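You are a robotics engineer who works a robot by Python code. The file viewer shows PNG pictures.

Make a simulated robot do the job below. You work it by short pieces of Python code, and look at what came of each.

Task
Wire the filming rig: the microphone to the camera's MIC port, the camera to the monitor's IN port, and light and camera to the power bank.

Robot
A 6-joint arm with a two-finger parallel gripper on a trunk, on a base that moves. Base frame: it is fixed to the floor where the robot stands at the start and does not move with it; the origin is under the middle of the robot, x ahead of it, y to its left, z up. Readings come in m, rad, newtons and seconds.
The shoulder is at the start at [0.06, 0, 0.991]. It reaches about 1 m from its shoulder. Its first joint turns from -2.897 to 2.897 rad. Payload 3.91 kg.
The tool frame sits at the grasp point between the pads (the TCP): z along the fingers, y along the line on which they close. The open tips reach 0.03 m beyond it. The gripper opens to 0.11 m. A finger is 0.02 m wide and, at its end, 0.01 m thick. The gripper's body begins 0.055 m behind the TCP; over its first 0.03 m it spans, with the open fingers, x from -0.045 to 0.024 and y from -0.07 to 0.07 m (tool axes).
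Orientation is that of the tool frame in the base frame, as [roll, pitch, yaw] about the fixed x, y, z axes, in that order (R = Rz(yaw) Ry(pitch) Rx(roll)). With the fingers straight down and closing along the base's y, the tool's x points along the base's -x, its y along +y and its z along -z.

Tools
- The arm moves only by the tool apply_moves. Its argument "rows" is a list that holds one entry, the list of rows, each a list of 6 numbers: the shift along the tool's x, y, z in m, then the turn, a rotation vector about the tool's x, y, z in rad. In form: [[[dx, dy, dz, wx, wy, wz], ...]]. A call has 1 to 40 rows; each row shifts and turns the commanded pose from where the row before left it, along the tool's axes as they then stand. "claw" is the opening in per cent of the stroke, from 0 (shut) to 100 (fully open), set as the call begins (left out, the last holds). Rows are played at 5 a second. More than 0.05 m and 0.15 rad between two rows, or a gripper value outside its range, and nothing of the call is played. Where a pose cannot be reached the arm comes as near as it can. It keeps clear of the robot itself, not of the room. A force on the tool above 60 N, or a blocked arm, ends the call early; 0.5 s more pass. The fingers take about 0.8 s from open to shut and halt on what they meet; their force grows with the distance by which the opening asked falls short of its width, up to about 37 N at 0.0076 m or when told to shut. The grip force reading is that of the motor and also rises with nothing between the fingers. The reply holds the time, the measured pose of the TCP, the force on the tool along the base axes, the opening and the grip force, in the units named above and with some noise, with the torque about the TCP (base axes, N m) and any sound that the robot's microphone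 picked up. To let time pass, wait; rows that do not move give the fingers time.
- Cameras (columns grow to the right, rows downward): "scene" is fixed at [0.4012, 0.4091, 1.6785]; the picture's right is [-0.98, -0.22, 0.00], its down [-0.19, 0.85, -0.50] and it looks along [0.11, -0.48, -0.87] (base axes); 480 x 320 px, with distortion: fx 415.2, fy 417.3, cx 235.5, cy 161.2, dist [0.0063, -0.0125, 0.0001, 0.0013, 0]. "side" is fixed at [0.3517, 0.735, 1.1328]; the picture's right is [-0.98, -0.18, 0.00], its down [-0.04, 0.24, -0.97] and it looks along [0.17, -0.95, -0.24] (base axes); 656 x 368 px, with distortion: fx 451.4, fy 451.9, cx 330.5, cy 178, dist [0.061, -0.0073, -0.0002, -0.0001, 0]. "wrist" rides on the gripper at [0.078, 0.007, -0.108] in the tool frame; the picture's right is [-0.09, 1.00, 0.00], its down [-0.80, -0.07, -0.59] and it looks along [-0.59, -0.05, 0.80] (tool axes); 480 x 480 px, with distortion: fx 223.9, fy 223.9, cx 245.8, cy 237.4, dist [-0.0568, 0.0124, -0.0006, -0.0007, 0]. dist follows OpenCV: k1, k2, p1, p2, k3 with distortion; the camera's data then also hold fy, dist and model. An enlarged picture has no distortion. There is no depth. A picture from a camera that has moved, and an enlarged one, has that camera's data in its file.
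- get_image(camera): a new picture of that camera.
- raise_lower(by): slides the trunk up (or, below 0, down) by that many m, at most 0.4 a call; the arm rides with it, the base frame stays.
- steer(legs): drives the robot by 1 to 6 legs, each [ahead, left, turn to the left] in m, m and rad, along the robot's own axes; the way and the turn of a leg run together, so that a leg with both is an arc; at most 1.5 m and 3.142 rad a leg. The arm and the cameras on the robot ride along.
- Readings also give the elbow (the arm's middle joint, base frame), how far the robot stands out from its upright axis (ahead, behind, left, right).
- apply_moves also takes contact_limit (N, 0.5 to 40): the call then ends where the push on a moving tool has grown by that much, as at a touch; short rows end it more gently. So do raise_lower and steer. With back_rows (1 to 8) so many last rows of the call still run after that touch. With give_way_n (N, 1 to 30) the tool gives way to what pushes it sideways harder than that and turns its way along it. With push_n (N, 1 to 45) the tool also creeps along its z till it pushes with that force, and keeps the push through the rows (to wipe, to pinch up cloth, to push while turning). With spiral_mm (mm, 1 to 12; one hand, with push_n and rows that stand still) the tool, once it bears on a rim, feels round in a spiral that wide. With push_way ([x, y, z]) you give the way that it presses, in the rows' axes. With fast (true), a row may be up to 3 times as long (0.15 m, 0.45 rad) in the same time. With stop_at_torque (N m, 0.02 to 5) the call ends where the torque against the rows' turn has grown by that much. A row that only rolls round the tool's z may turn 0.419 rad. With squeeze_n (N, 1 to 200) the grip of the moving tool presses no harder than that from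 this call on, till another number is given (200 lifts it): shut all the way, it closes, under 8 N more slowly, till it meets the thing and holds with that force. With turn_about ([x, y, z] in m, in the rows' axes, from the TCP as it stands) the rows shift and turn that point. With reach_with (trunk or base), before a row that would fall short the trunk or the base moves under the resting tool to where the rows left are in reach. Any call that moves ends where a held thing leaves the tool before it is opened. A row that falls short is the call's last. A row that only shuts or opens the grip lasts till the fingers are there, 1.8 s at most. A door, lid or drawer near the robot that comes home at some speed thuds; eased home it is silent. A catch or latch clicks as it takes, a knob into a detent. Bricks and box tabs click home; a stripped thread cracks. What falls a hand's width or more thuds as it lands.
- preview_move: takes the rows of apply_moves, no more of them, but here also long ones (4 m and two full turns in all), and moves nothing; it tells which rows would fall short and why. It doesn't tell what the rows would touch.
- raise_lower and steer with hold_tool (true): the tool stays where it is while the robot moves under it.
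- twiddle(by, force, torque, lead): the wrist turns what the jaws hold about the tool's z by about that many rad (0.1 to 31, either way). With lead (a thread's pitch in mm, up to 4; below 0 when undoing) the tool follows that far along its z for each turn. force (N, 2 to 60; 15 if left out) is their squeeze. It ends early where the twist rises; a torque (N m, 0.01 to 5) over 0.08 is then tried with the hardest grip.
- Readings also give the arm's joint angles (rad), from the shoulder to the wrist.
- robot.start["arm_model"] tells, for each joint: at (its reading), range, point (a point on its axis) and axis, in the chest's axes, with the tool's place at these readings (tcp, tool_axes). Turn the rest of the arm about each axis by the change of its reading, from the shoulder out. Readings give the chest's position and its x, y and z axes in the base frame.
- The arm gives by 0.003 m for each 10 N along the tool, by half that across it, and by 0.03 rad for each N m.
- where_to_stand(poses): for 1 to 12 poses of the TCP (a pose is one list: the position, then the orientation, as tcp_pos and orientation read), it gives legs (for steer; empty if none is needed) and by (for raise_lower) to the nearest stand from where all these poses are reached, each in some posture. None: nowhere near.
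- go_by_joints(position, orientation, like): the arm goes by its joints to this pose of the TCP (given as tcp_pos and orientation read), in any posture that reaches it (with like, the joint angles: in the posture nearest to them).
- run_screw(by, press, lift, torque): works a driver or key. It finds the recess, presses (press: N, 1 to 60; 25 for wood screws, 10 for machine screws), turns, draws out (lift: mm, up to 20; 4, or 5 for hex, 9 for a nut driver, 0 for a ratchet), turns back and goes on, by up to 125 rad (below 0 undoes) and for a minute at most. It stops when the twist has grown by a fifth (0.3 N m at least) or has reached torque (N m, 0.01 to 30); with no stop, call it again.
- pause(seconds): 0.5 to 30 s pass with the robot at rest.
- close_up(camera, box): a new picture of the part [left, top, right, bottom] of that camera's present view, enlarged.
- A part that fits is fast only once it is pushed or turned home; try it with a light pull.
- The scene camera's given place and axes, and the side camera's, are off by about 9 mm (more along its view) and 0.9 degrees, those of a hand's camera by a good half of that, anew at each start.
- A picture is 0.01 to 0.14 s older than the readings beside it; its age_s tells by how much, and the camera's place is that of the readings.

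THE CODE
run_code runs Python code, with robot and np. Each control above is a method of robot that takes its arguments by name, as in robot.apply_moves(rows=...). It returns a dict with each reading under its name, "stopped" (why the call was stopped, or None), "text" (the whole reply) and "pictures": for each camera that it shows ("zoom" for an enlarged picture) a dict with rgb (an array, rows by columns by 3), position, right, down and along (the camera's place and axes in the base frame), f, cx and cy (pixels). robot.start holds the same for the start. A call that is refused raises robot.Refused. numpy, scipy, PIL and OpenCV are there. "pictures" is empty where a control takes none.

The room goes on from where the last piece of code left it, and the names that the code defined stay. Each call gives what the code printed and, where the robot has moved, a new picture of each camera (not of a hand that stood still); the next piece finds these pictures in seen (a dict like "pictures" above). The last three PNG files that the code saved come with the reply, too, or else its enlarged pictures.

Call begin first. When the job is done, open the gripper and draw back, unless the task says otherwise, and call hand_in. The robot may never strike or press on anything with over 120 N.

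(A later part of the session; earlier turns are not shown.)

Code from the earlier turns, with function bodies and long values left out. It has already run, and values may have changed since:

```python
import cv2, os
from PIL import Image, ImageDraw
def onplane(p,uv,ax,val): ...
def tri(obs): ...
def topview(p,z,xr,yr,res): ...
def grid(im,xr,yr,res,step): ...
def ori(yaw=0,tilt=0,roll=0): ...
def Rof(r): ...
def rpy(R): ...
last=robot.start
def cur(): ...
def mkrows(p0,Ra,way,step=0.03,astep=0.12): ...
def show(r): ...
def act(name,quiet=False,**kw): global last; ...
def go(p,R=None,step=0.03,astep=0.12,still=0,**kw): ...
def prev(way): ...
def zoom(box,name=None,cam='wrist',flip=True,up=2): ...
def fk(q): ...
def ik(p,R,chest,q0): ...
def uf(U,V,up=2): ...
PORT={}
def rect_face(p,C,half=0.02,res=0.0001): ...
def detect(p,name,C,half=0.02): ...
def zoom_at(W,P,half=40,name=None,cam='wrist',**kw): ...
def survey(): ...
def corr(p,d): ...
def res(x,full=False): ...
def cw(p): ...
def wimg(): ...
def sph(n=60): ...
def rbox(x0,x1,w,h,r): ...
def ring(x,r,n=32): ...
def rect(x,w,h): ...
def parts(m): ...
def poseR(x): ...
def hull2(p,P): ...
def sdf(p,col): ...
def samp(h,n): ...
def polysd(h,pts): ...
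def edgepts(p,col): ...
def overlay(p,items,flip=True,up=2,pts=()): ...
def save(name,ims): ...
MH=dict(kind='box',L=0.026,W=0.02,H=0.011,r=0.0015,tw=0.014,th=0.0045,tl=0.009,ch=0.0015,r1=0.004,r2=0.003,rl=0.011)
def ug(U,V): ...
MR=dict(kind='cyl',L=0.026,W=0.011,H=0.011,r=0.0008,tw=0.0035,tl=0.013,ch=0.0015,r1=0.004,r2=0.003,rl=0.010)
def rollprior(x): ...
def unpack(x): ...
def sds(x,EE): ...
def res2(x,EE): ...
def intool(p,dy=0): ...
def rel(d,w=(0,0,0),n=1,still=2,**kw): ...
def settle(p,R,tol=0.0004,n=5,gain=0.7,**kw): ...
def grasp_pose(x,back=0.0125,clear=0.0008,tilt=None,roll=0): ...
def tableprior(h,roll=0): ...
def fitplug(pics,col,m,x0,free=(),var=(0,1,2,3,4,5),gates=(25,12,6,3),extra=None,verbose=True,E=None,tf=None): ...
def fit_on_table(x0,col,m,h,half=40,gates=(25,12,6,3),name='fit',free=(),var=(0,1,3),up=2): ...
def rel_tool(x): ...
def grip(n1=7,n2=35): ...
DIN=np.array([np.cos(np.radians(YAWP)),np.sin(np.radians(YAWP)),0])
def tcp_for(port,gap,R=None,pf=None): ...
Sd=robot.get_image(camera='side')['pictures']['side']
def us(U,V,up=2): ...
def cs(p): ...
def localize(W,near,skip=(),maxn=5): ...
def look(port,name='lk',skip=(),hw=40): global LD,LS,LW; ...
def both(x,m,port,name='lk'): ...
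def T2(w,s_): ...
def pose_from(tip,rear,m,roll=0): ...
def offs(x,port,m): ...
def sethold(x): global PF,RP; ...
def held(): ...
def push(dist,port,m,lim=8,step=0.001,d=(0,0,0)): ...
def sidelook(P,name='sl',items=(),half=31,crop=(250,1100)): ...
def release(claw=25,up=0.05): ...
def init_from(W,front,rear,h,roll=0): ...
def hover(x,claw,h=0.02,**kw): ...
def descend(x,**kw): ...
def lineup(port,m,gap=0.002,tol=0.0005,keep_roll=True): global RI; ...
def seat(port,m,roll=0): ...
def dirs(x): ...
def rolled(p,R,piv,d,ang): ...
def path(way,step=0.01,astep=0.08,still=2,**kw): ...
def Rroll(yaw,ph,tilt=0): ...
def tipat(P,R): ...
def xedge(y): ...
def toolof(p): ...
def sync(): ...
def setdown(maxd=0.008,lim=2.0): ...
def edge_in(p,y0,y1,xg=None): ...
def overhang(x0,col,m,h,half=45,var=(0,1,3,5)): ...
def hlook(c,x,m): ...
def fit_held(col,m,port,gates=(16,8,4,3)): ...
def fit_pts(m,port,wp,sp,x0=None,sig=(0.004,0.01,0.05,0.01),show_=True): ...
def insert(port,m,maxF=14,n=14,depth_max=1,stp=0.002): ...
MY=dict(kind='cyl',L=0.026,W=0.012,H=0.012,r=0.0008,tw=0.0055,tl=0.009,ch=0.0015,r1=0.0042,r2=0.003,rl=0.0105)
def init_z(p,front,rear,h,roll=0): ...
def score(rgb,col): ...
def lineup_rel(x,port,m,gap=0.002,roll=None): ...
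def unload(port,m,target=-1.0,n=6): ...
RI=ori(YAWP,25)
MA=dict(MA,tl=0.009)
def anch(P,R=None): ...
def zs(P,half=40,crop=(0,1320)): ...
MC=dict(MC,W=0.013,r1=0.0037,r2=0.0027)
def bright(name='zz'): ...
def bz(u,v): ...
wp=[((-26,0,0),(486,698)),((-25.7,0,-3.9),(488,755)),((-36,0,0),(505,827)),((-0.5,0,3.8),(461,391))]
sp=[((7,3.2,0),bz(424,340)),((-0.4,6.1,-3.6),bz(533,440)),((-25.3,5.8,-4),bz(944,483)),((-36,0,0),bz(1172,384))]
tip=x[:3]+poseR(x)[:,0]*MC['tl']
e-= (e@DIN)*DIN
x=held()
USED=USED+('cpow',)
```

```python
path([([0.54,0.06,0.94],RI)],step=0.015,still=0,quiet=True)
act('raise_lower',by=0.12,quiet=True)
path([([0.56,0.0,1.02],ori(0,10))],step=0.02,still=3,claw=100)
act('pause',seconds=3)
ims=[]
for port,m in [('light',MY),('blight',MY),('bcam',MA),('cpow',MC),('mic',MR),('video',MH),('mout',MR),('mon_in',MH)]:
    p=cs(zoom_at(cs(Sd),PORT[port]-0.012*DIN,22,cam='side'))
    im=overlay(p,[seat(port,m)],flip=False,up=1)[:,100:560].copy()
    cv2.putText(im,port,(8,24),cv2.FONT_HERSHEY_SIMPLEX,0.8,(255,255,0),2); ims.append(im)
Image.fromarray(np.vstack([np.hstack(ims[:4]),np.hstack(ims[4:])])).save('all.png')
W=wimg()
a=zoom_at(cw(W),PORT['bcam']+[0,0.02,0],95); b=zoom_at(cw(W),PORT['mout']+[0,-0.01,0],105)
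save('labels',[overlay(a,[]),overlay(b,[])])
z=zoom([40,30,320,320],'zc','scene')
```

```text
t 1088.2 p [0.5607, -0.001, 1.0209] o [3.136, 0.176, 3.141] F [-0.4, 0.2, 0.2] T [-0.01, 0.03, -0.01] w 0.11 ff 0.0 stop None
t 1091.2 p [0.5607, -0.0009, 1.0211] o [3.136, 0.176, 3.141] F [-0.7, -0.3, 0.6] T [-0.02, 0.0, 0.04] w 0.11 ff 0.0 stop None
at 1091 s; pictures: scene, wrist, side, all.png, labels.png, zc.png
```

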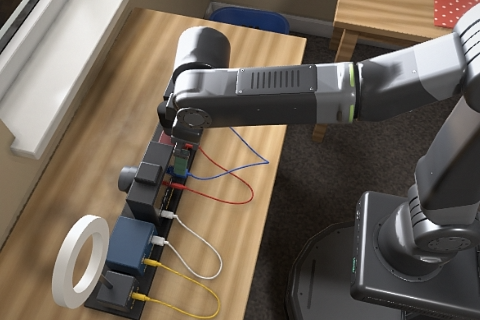

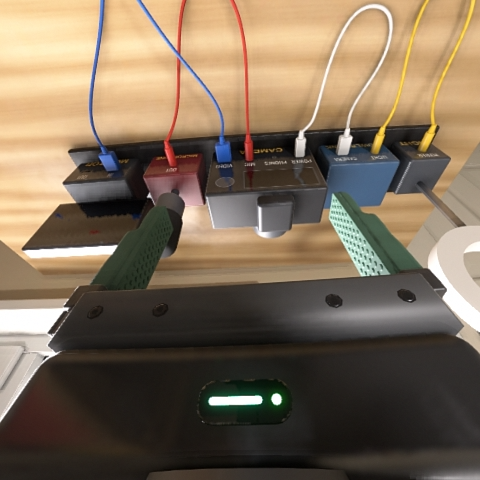

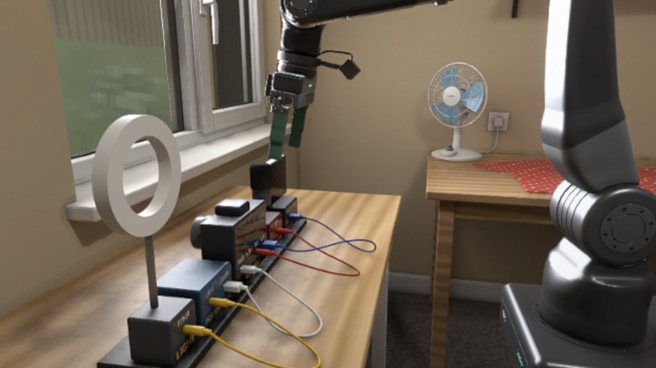

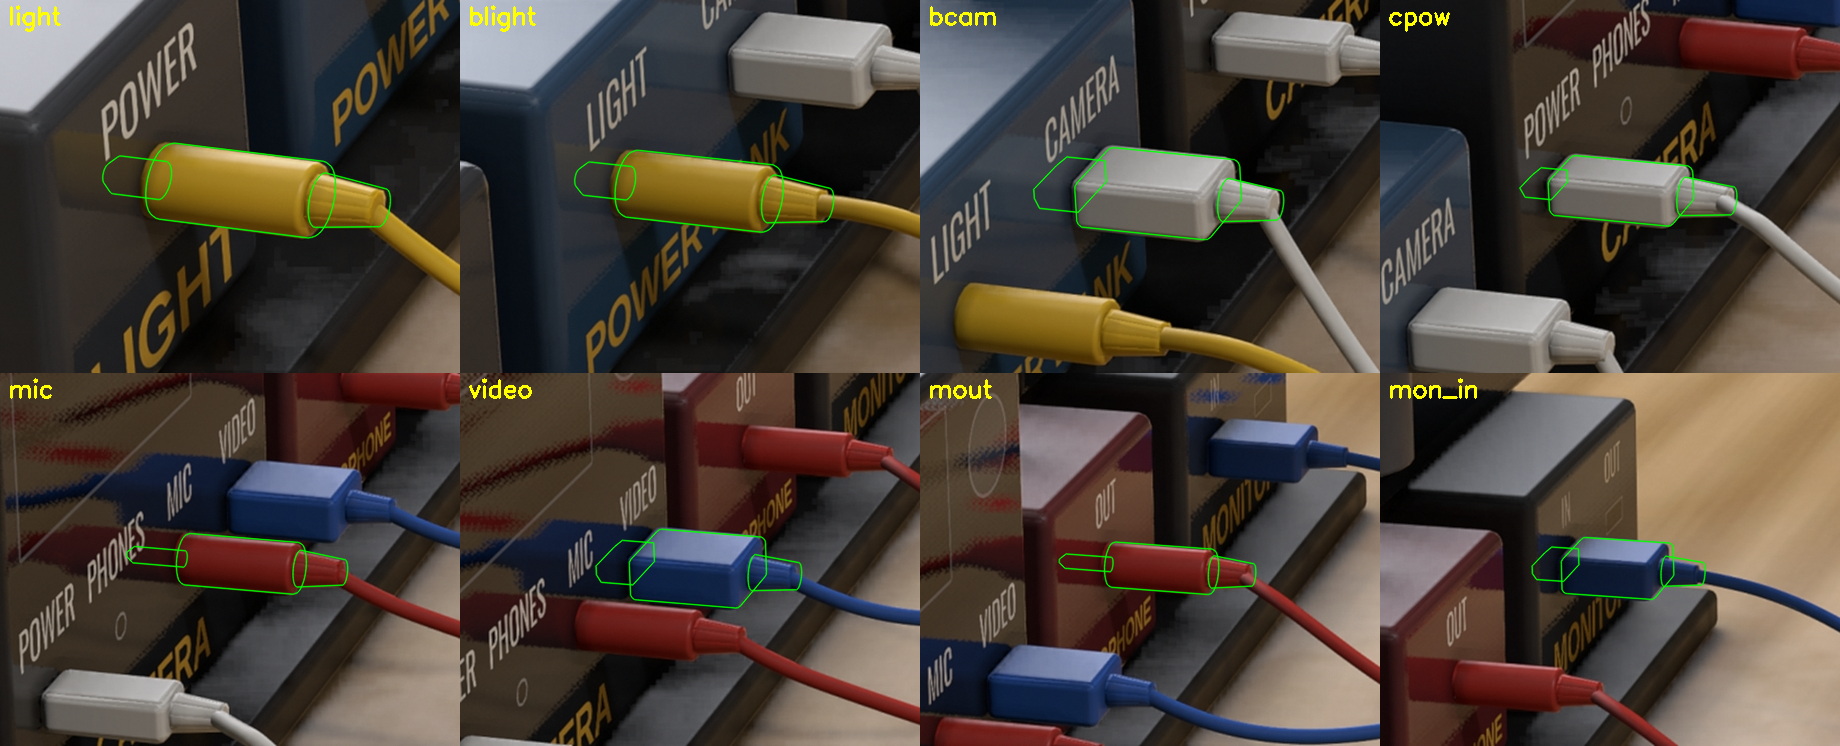

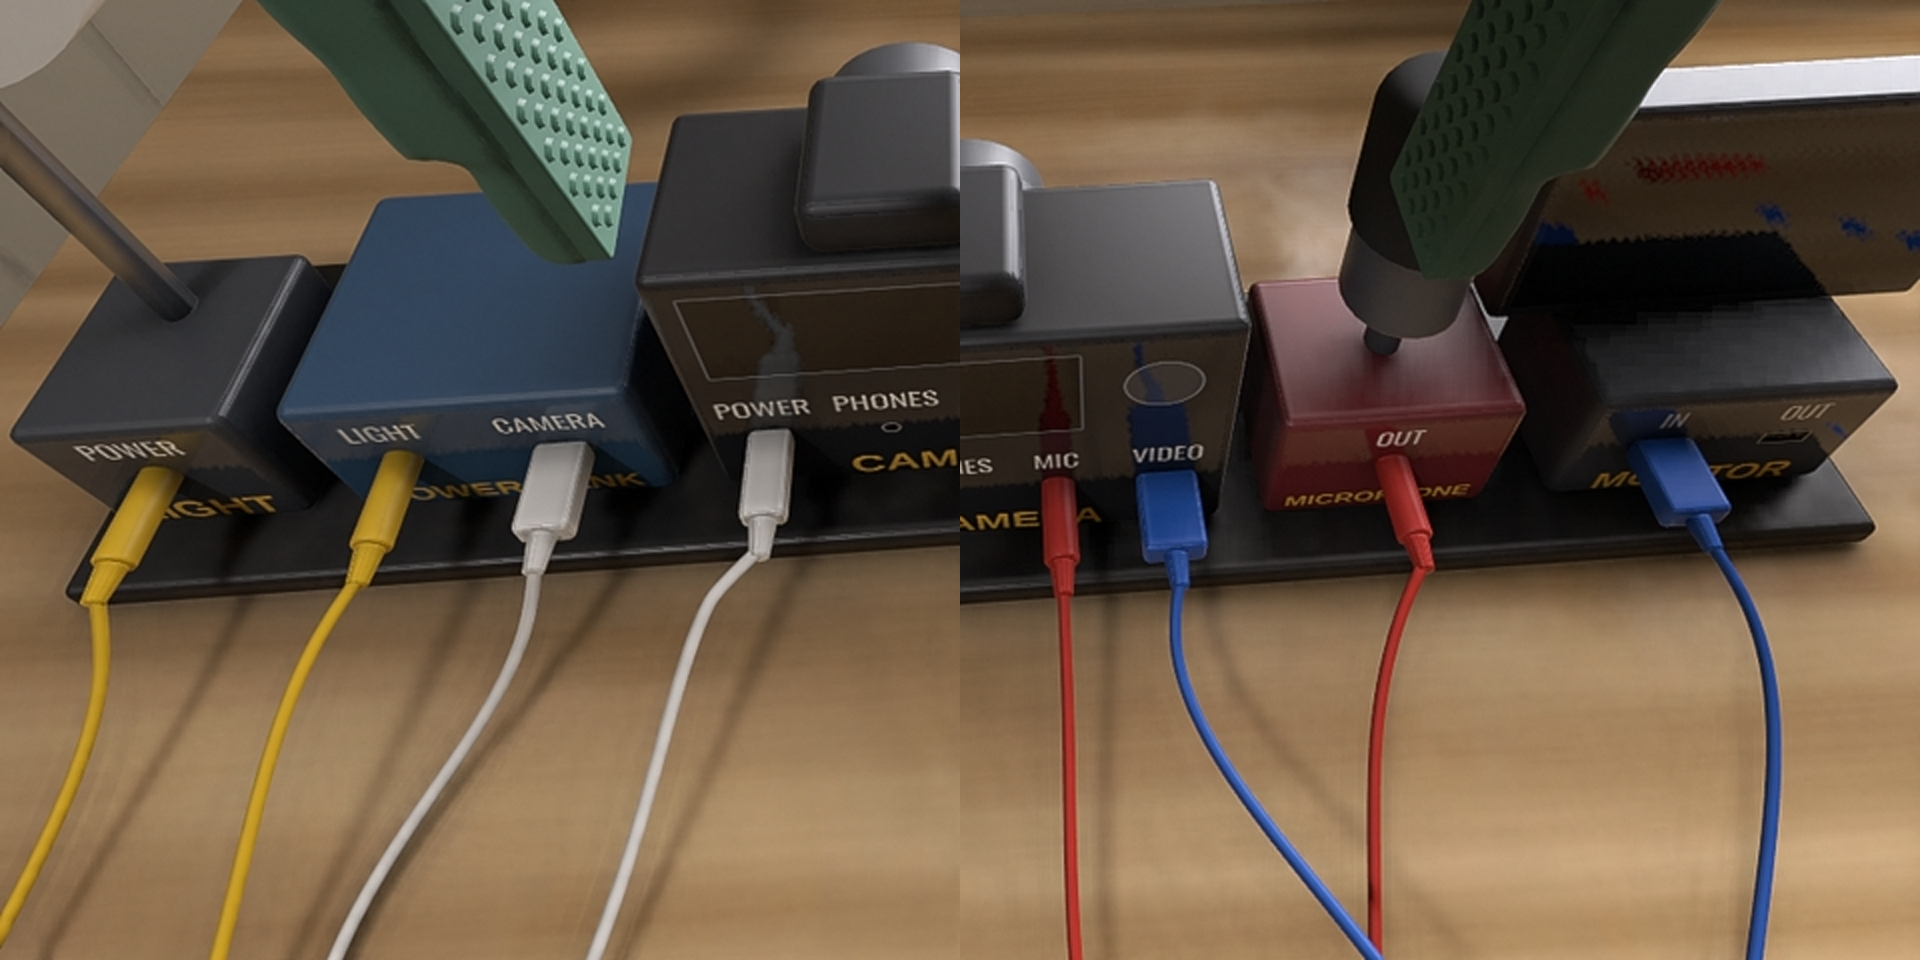

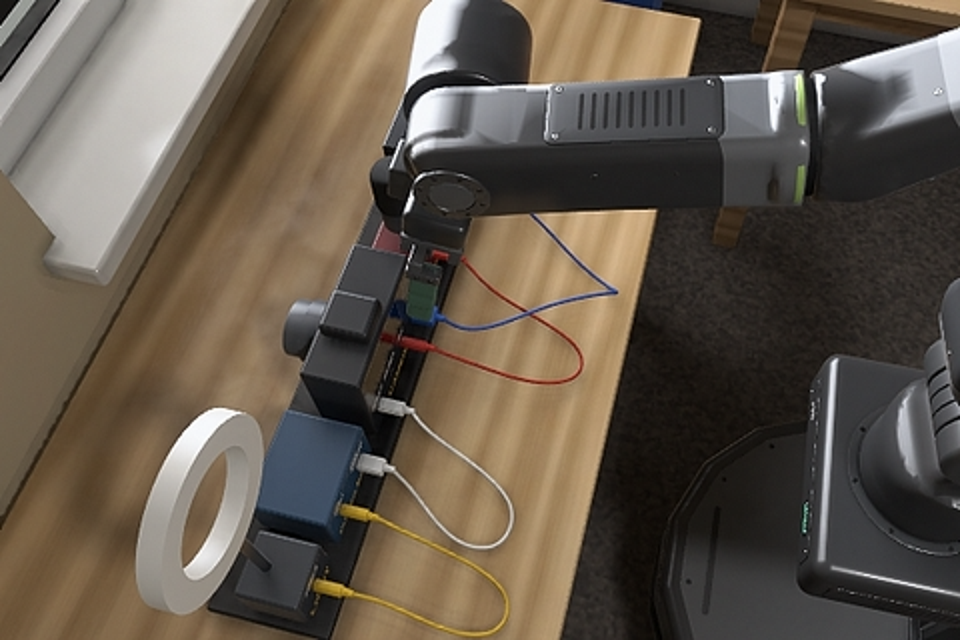

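```python
prev([([0.42,-0.15,1.08],ori(0,0))])
path([([0.42,-0.15,1.08],ori(0,0))],step=0.02,still=3)
act('pause',seconds=3)
z=zoom([100,170,400,368],'zs','side')
```

```text
every row is in reach
t 1094.4 p [0.4204, -0.1499, 1.0806] o [-3.141, -0.005, -3.139] F [-0.3, 0.6, -0.8] T [0.01, 0.0, 0.02] w 0.11 ff 0.2 stop None
t 1097.4 p [0.4205, -0.15, 1.0806] o [-3.141, -0.005, -3.139] F [-0.5, 0.2, 0.6] T [-0.02, 0.0, 0.01] w 0.11 ff 0.0 stop None
at 1097 s; pictures: scene, wrist, side, zs.png
```

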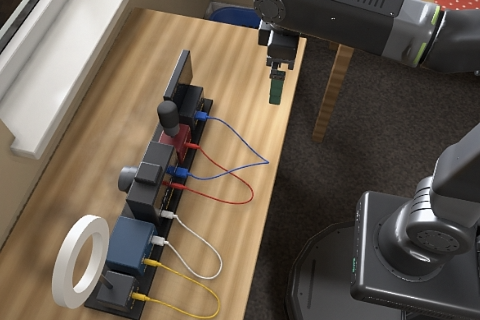

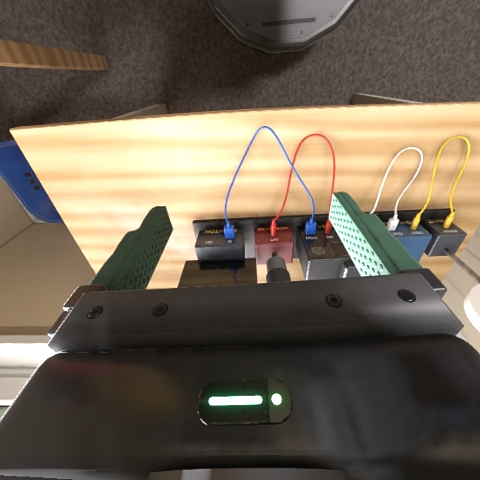

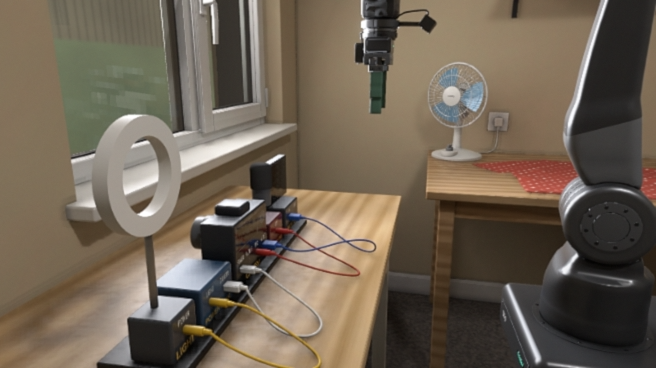

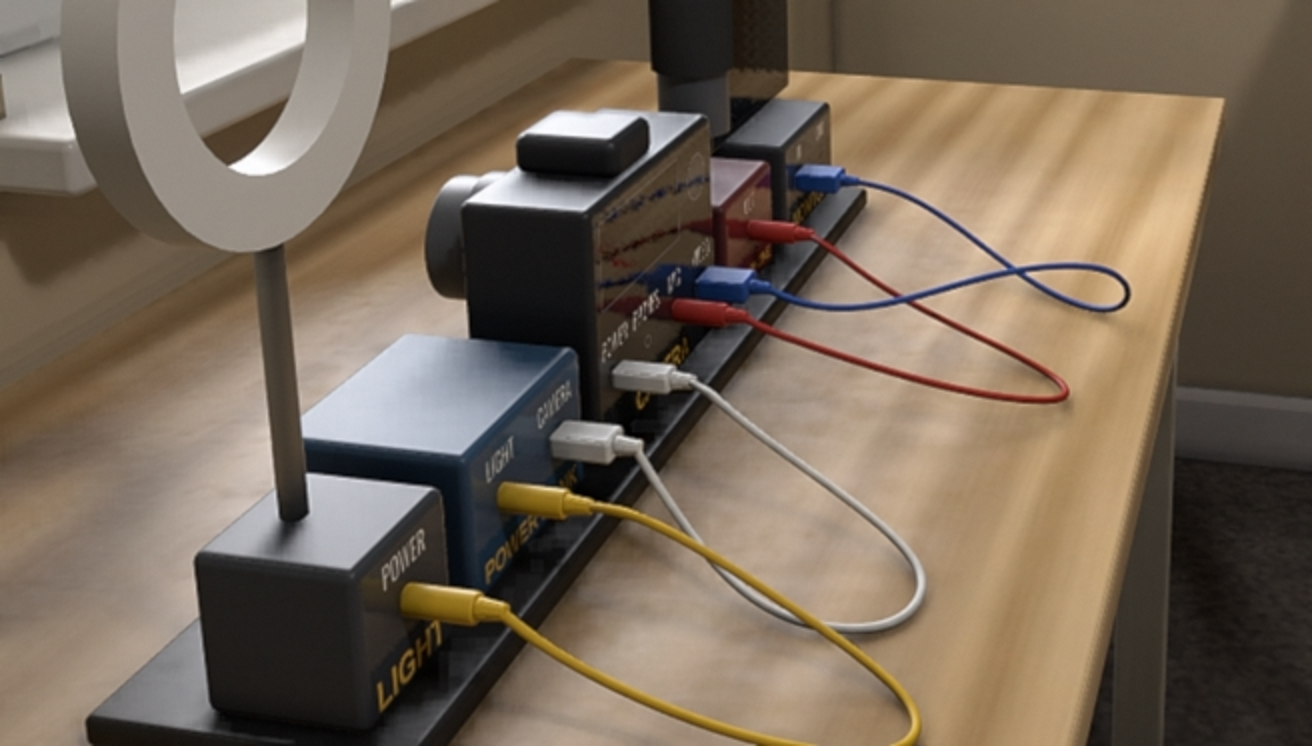

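Request:
hand_in()

```text
Handed in.
```

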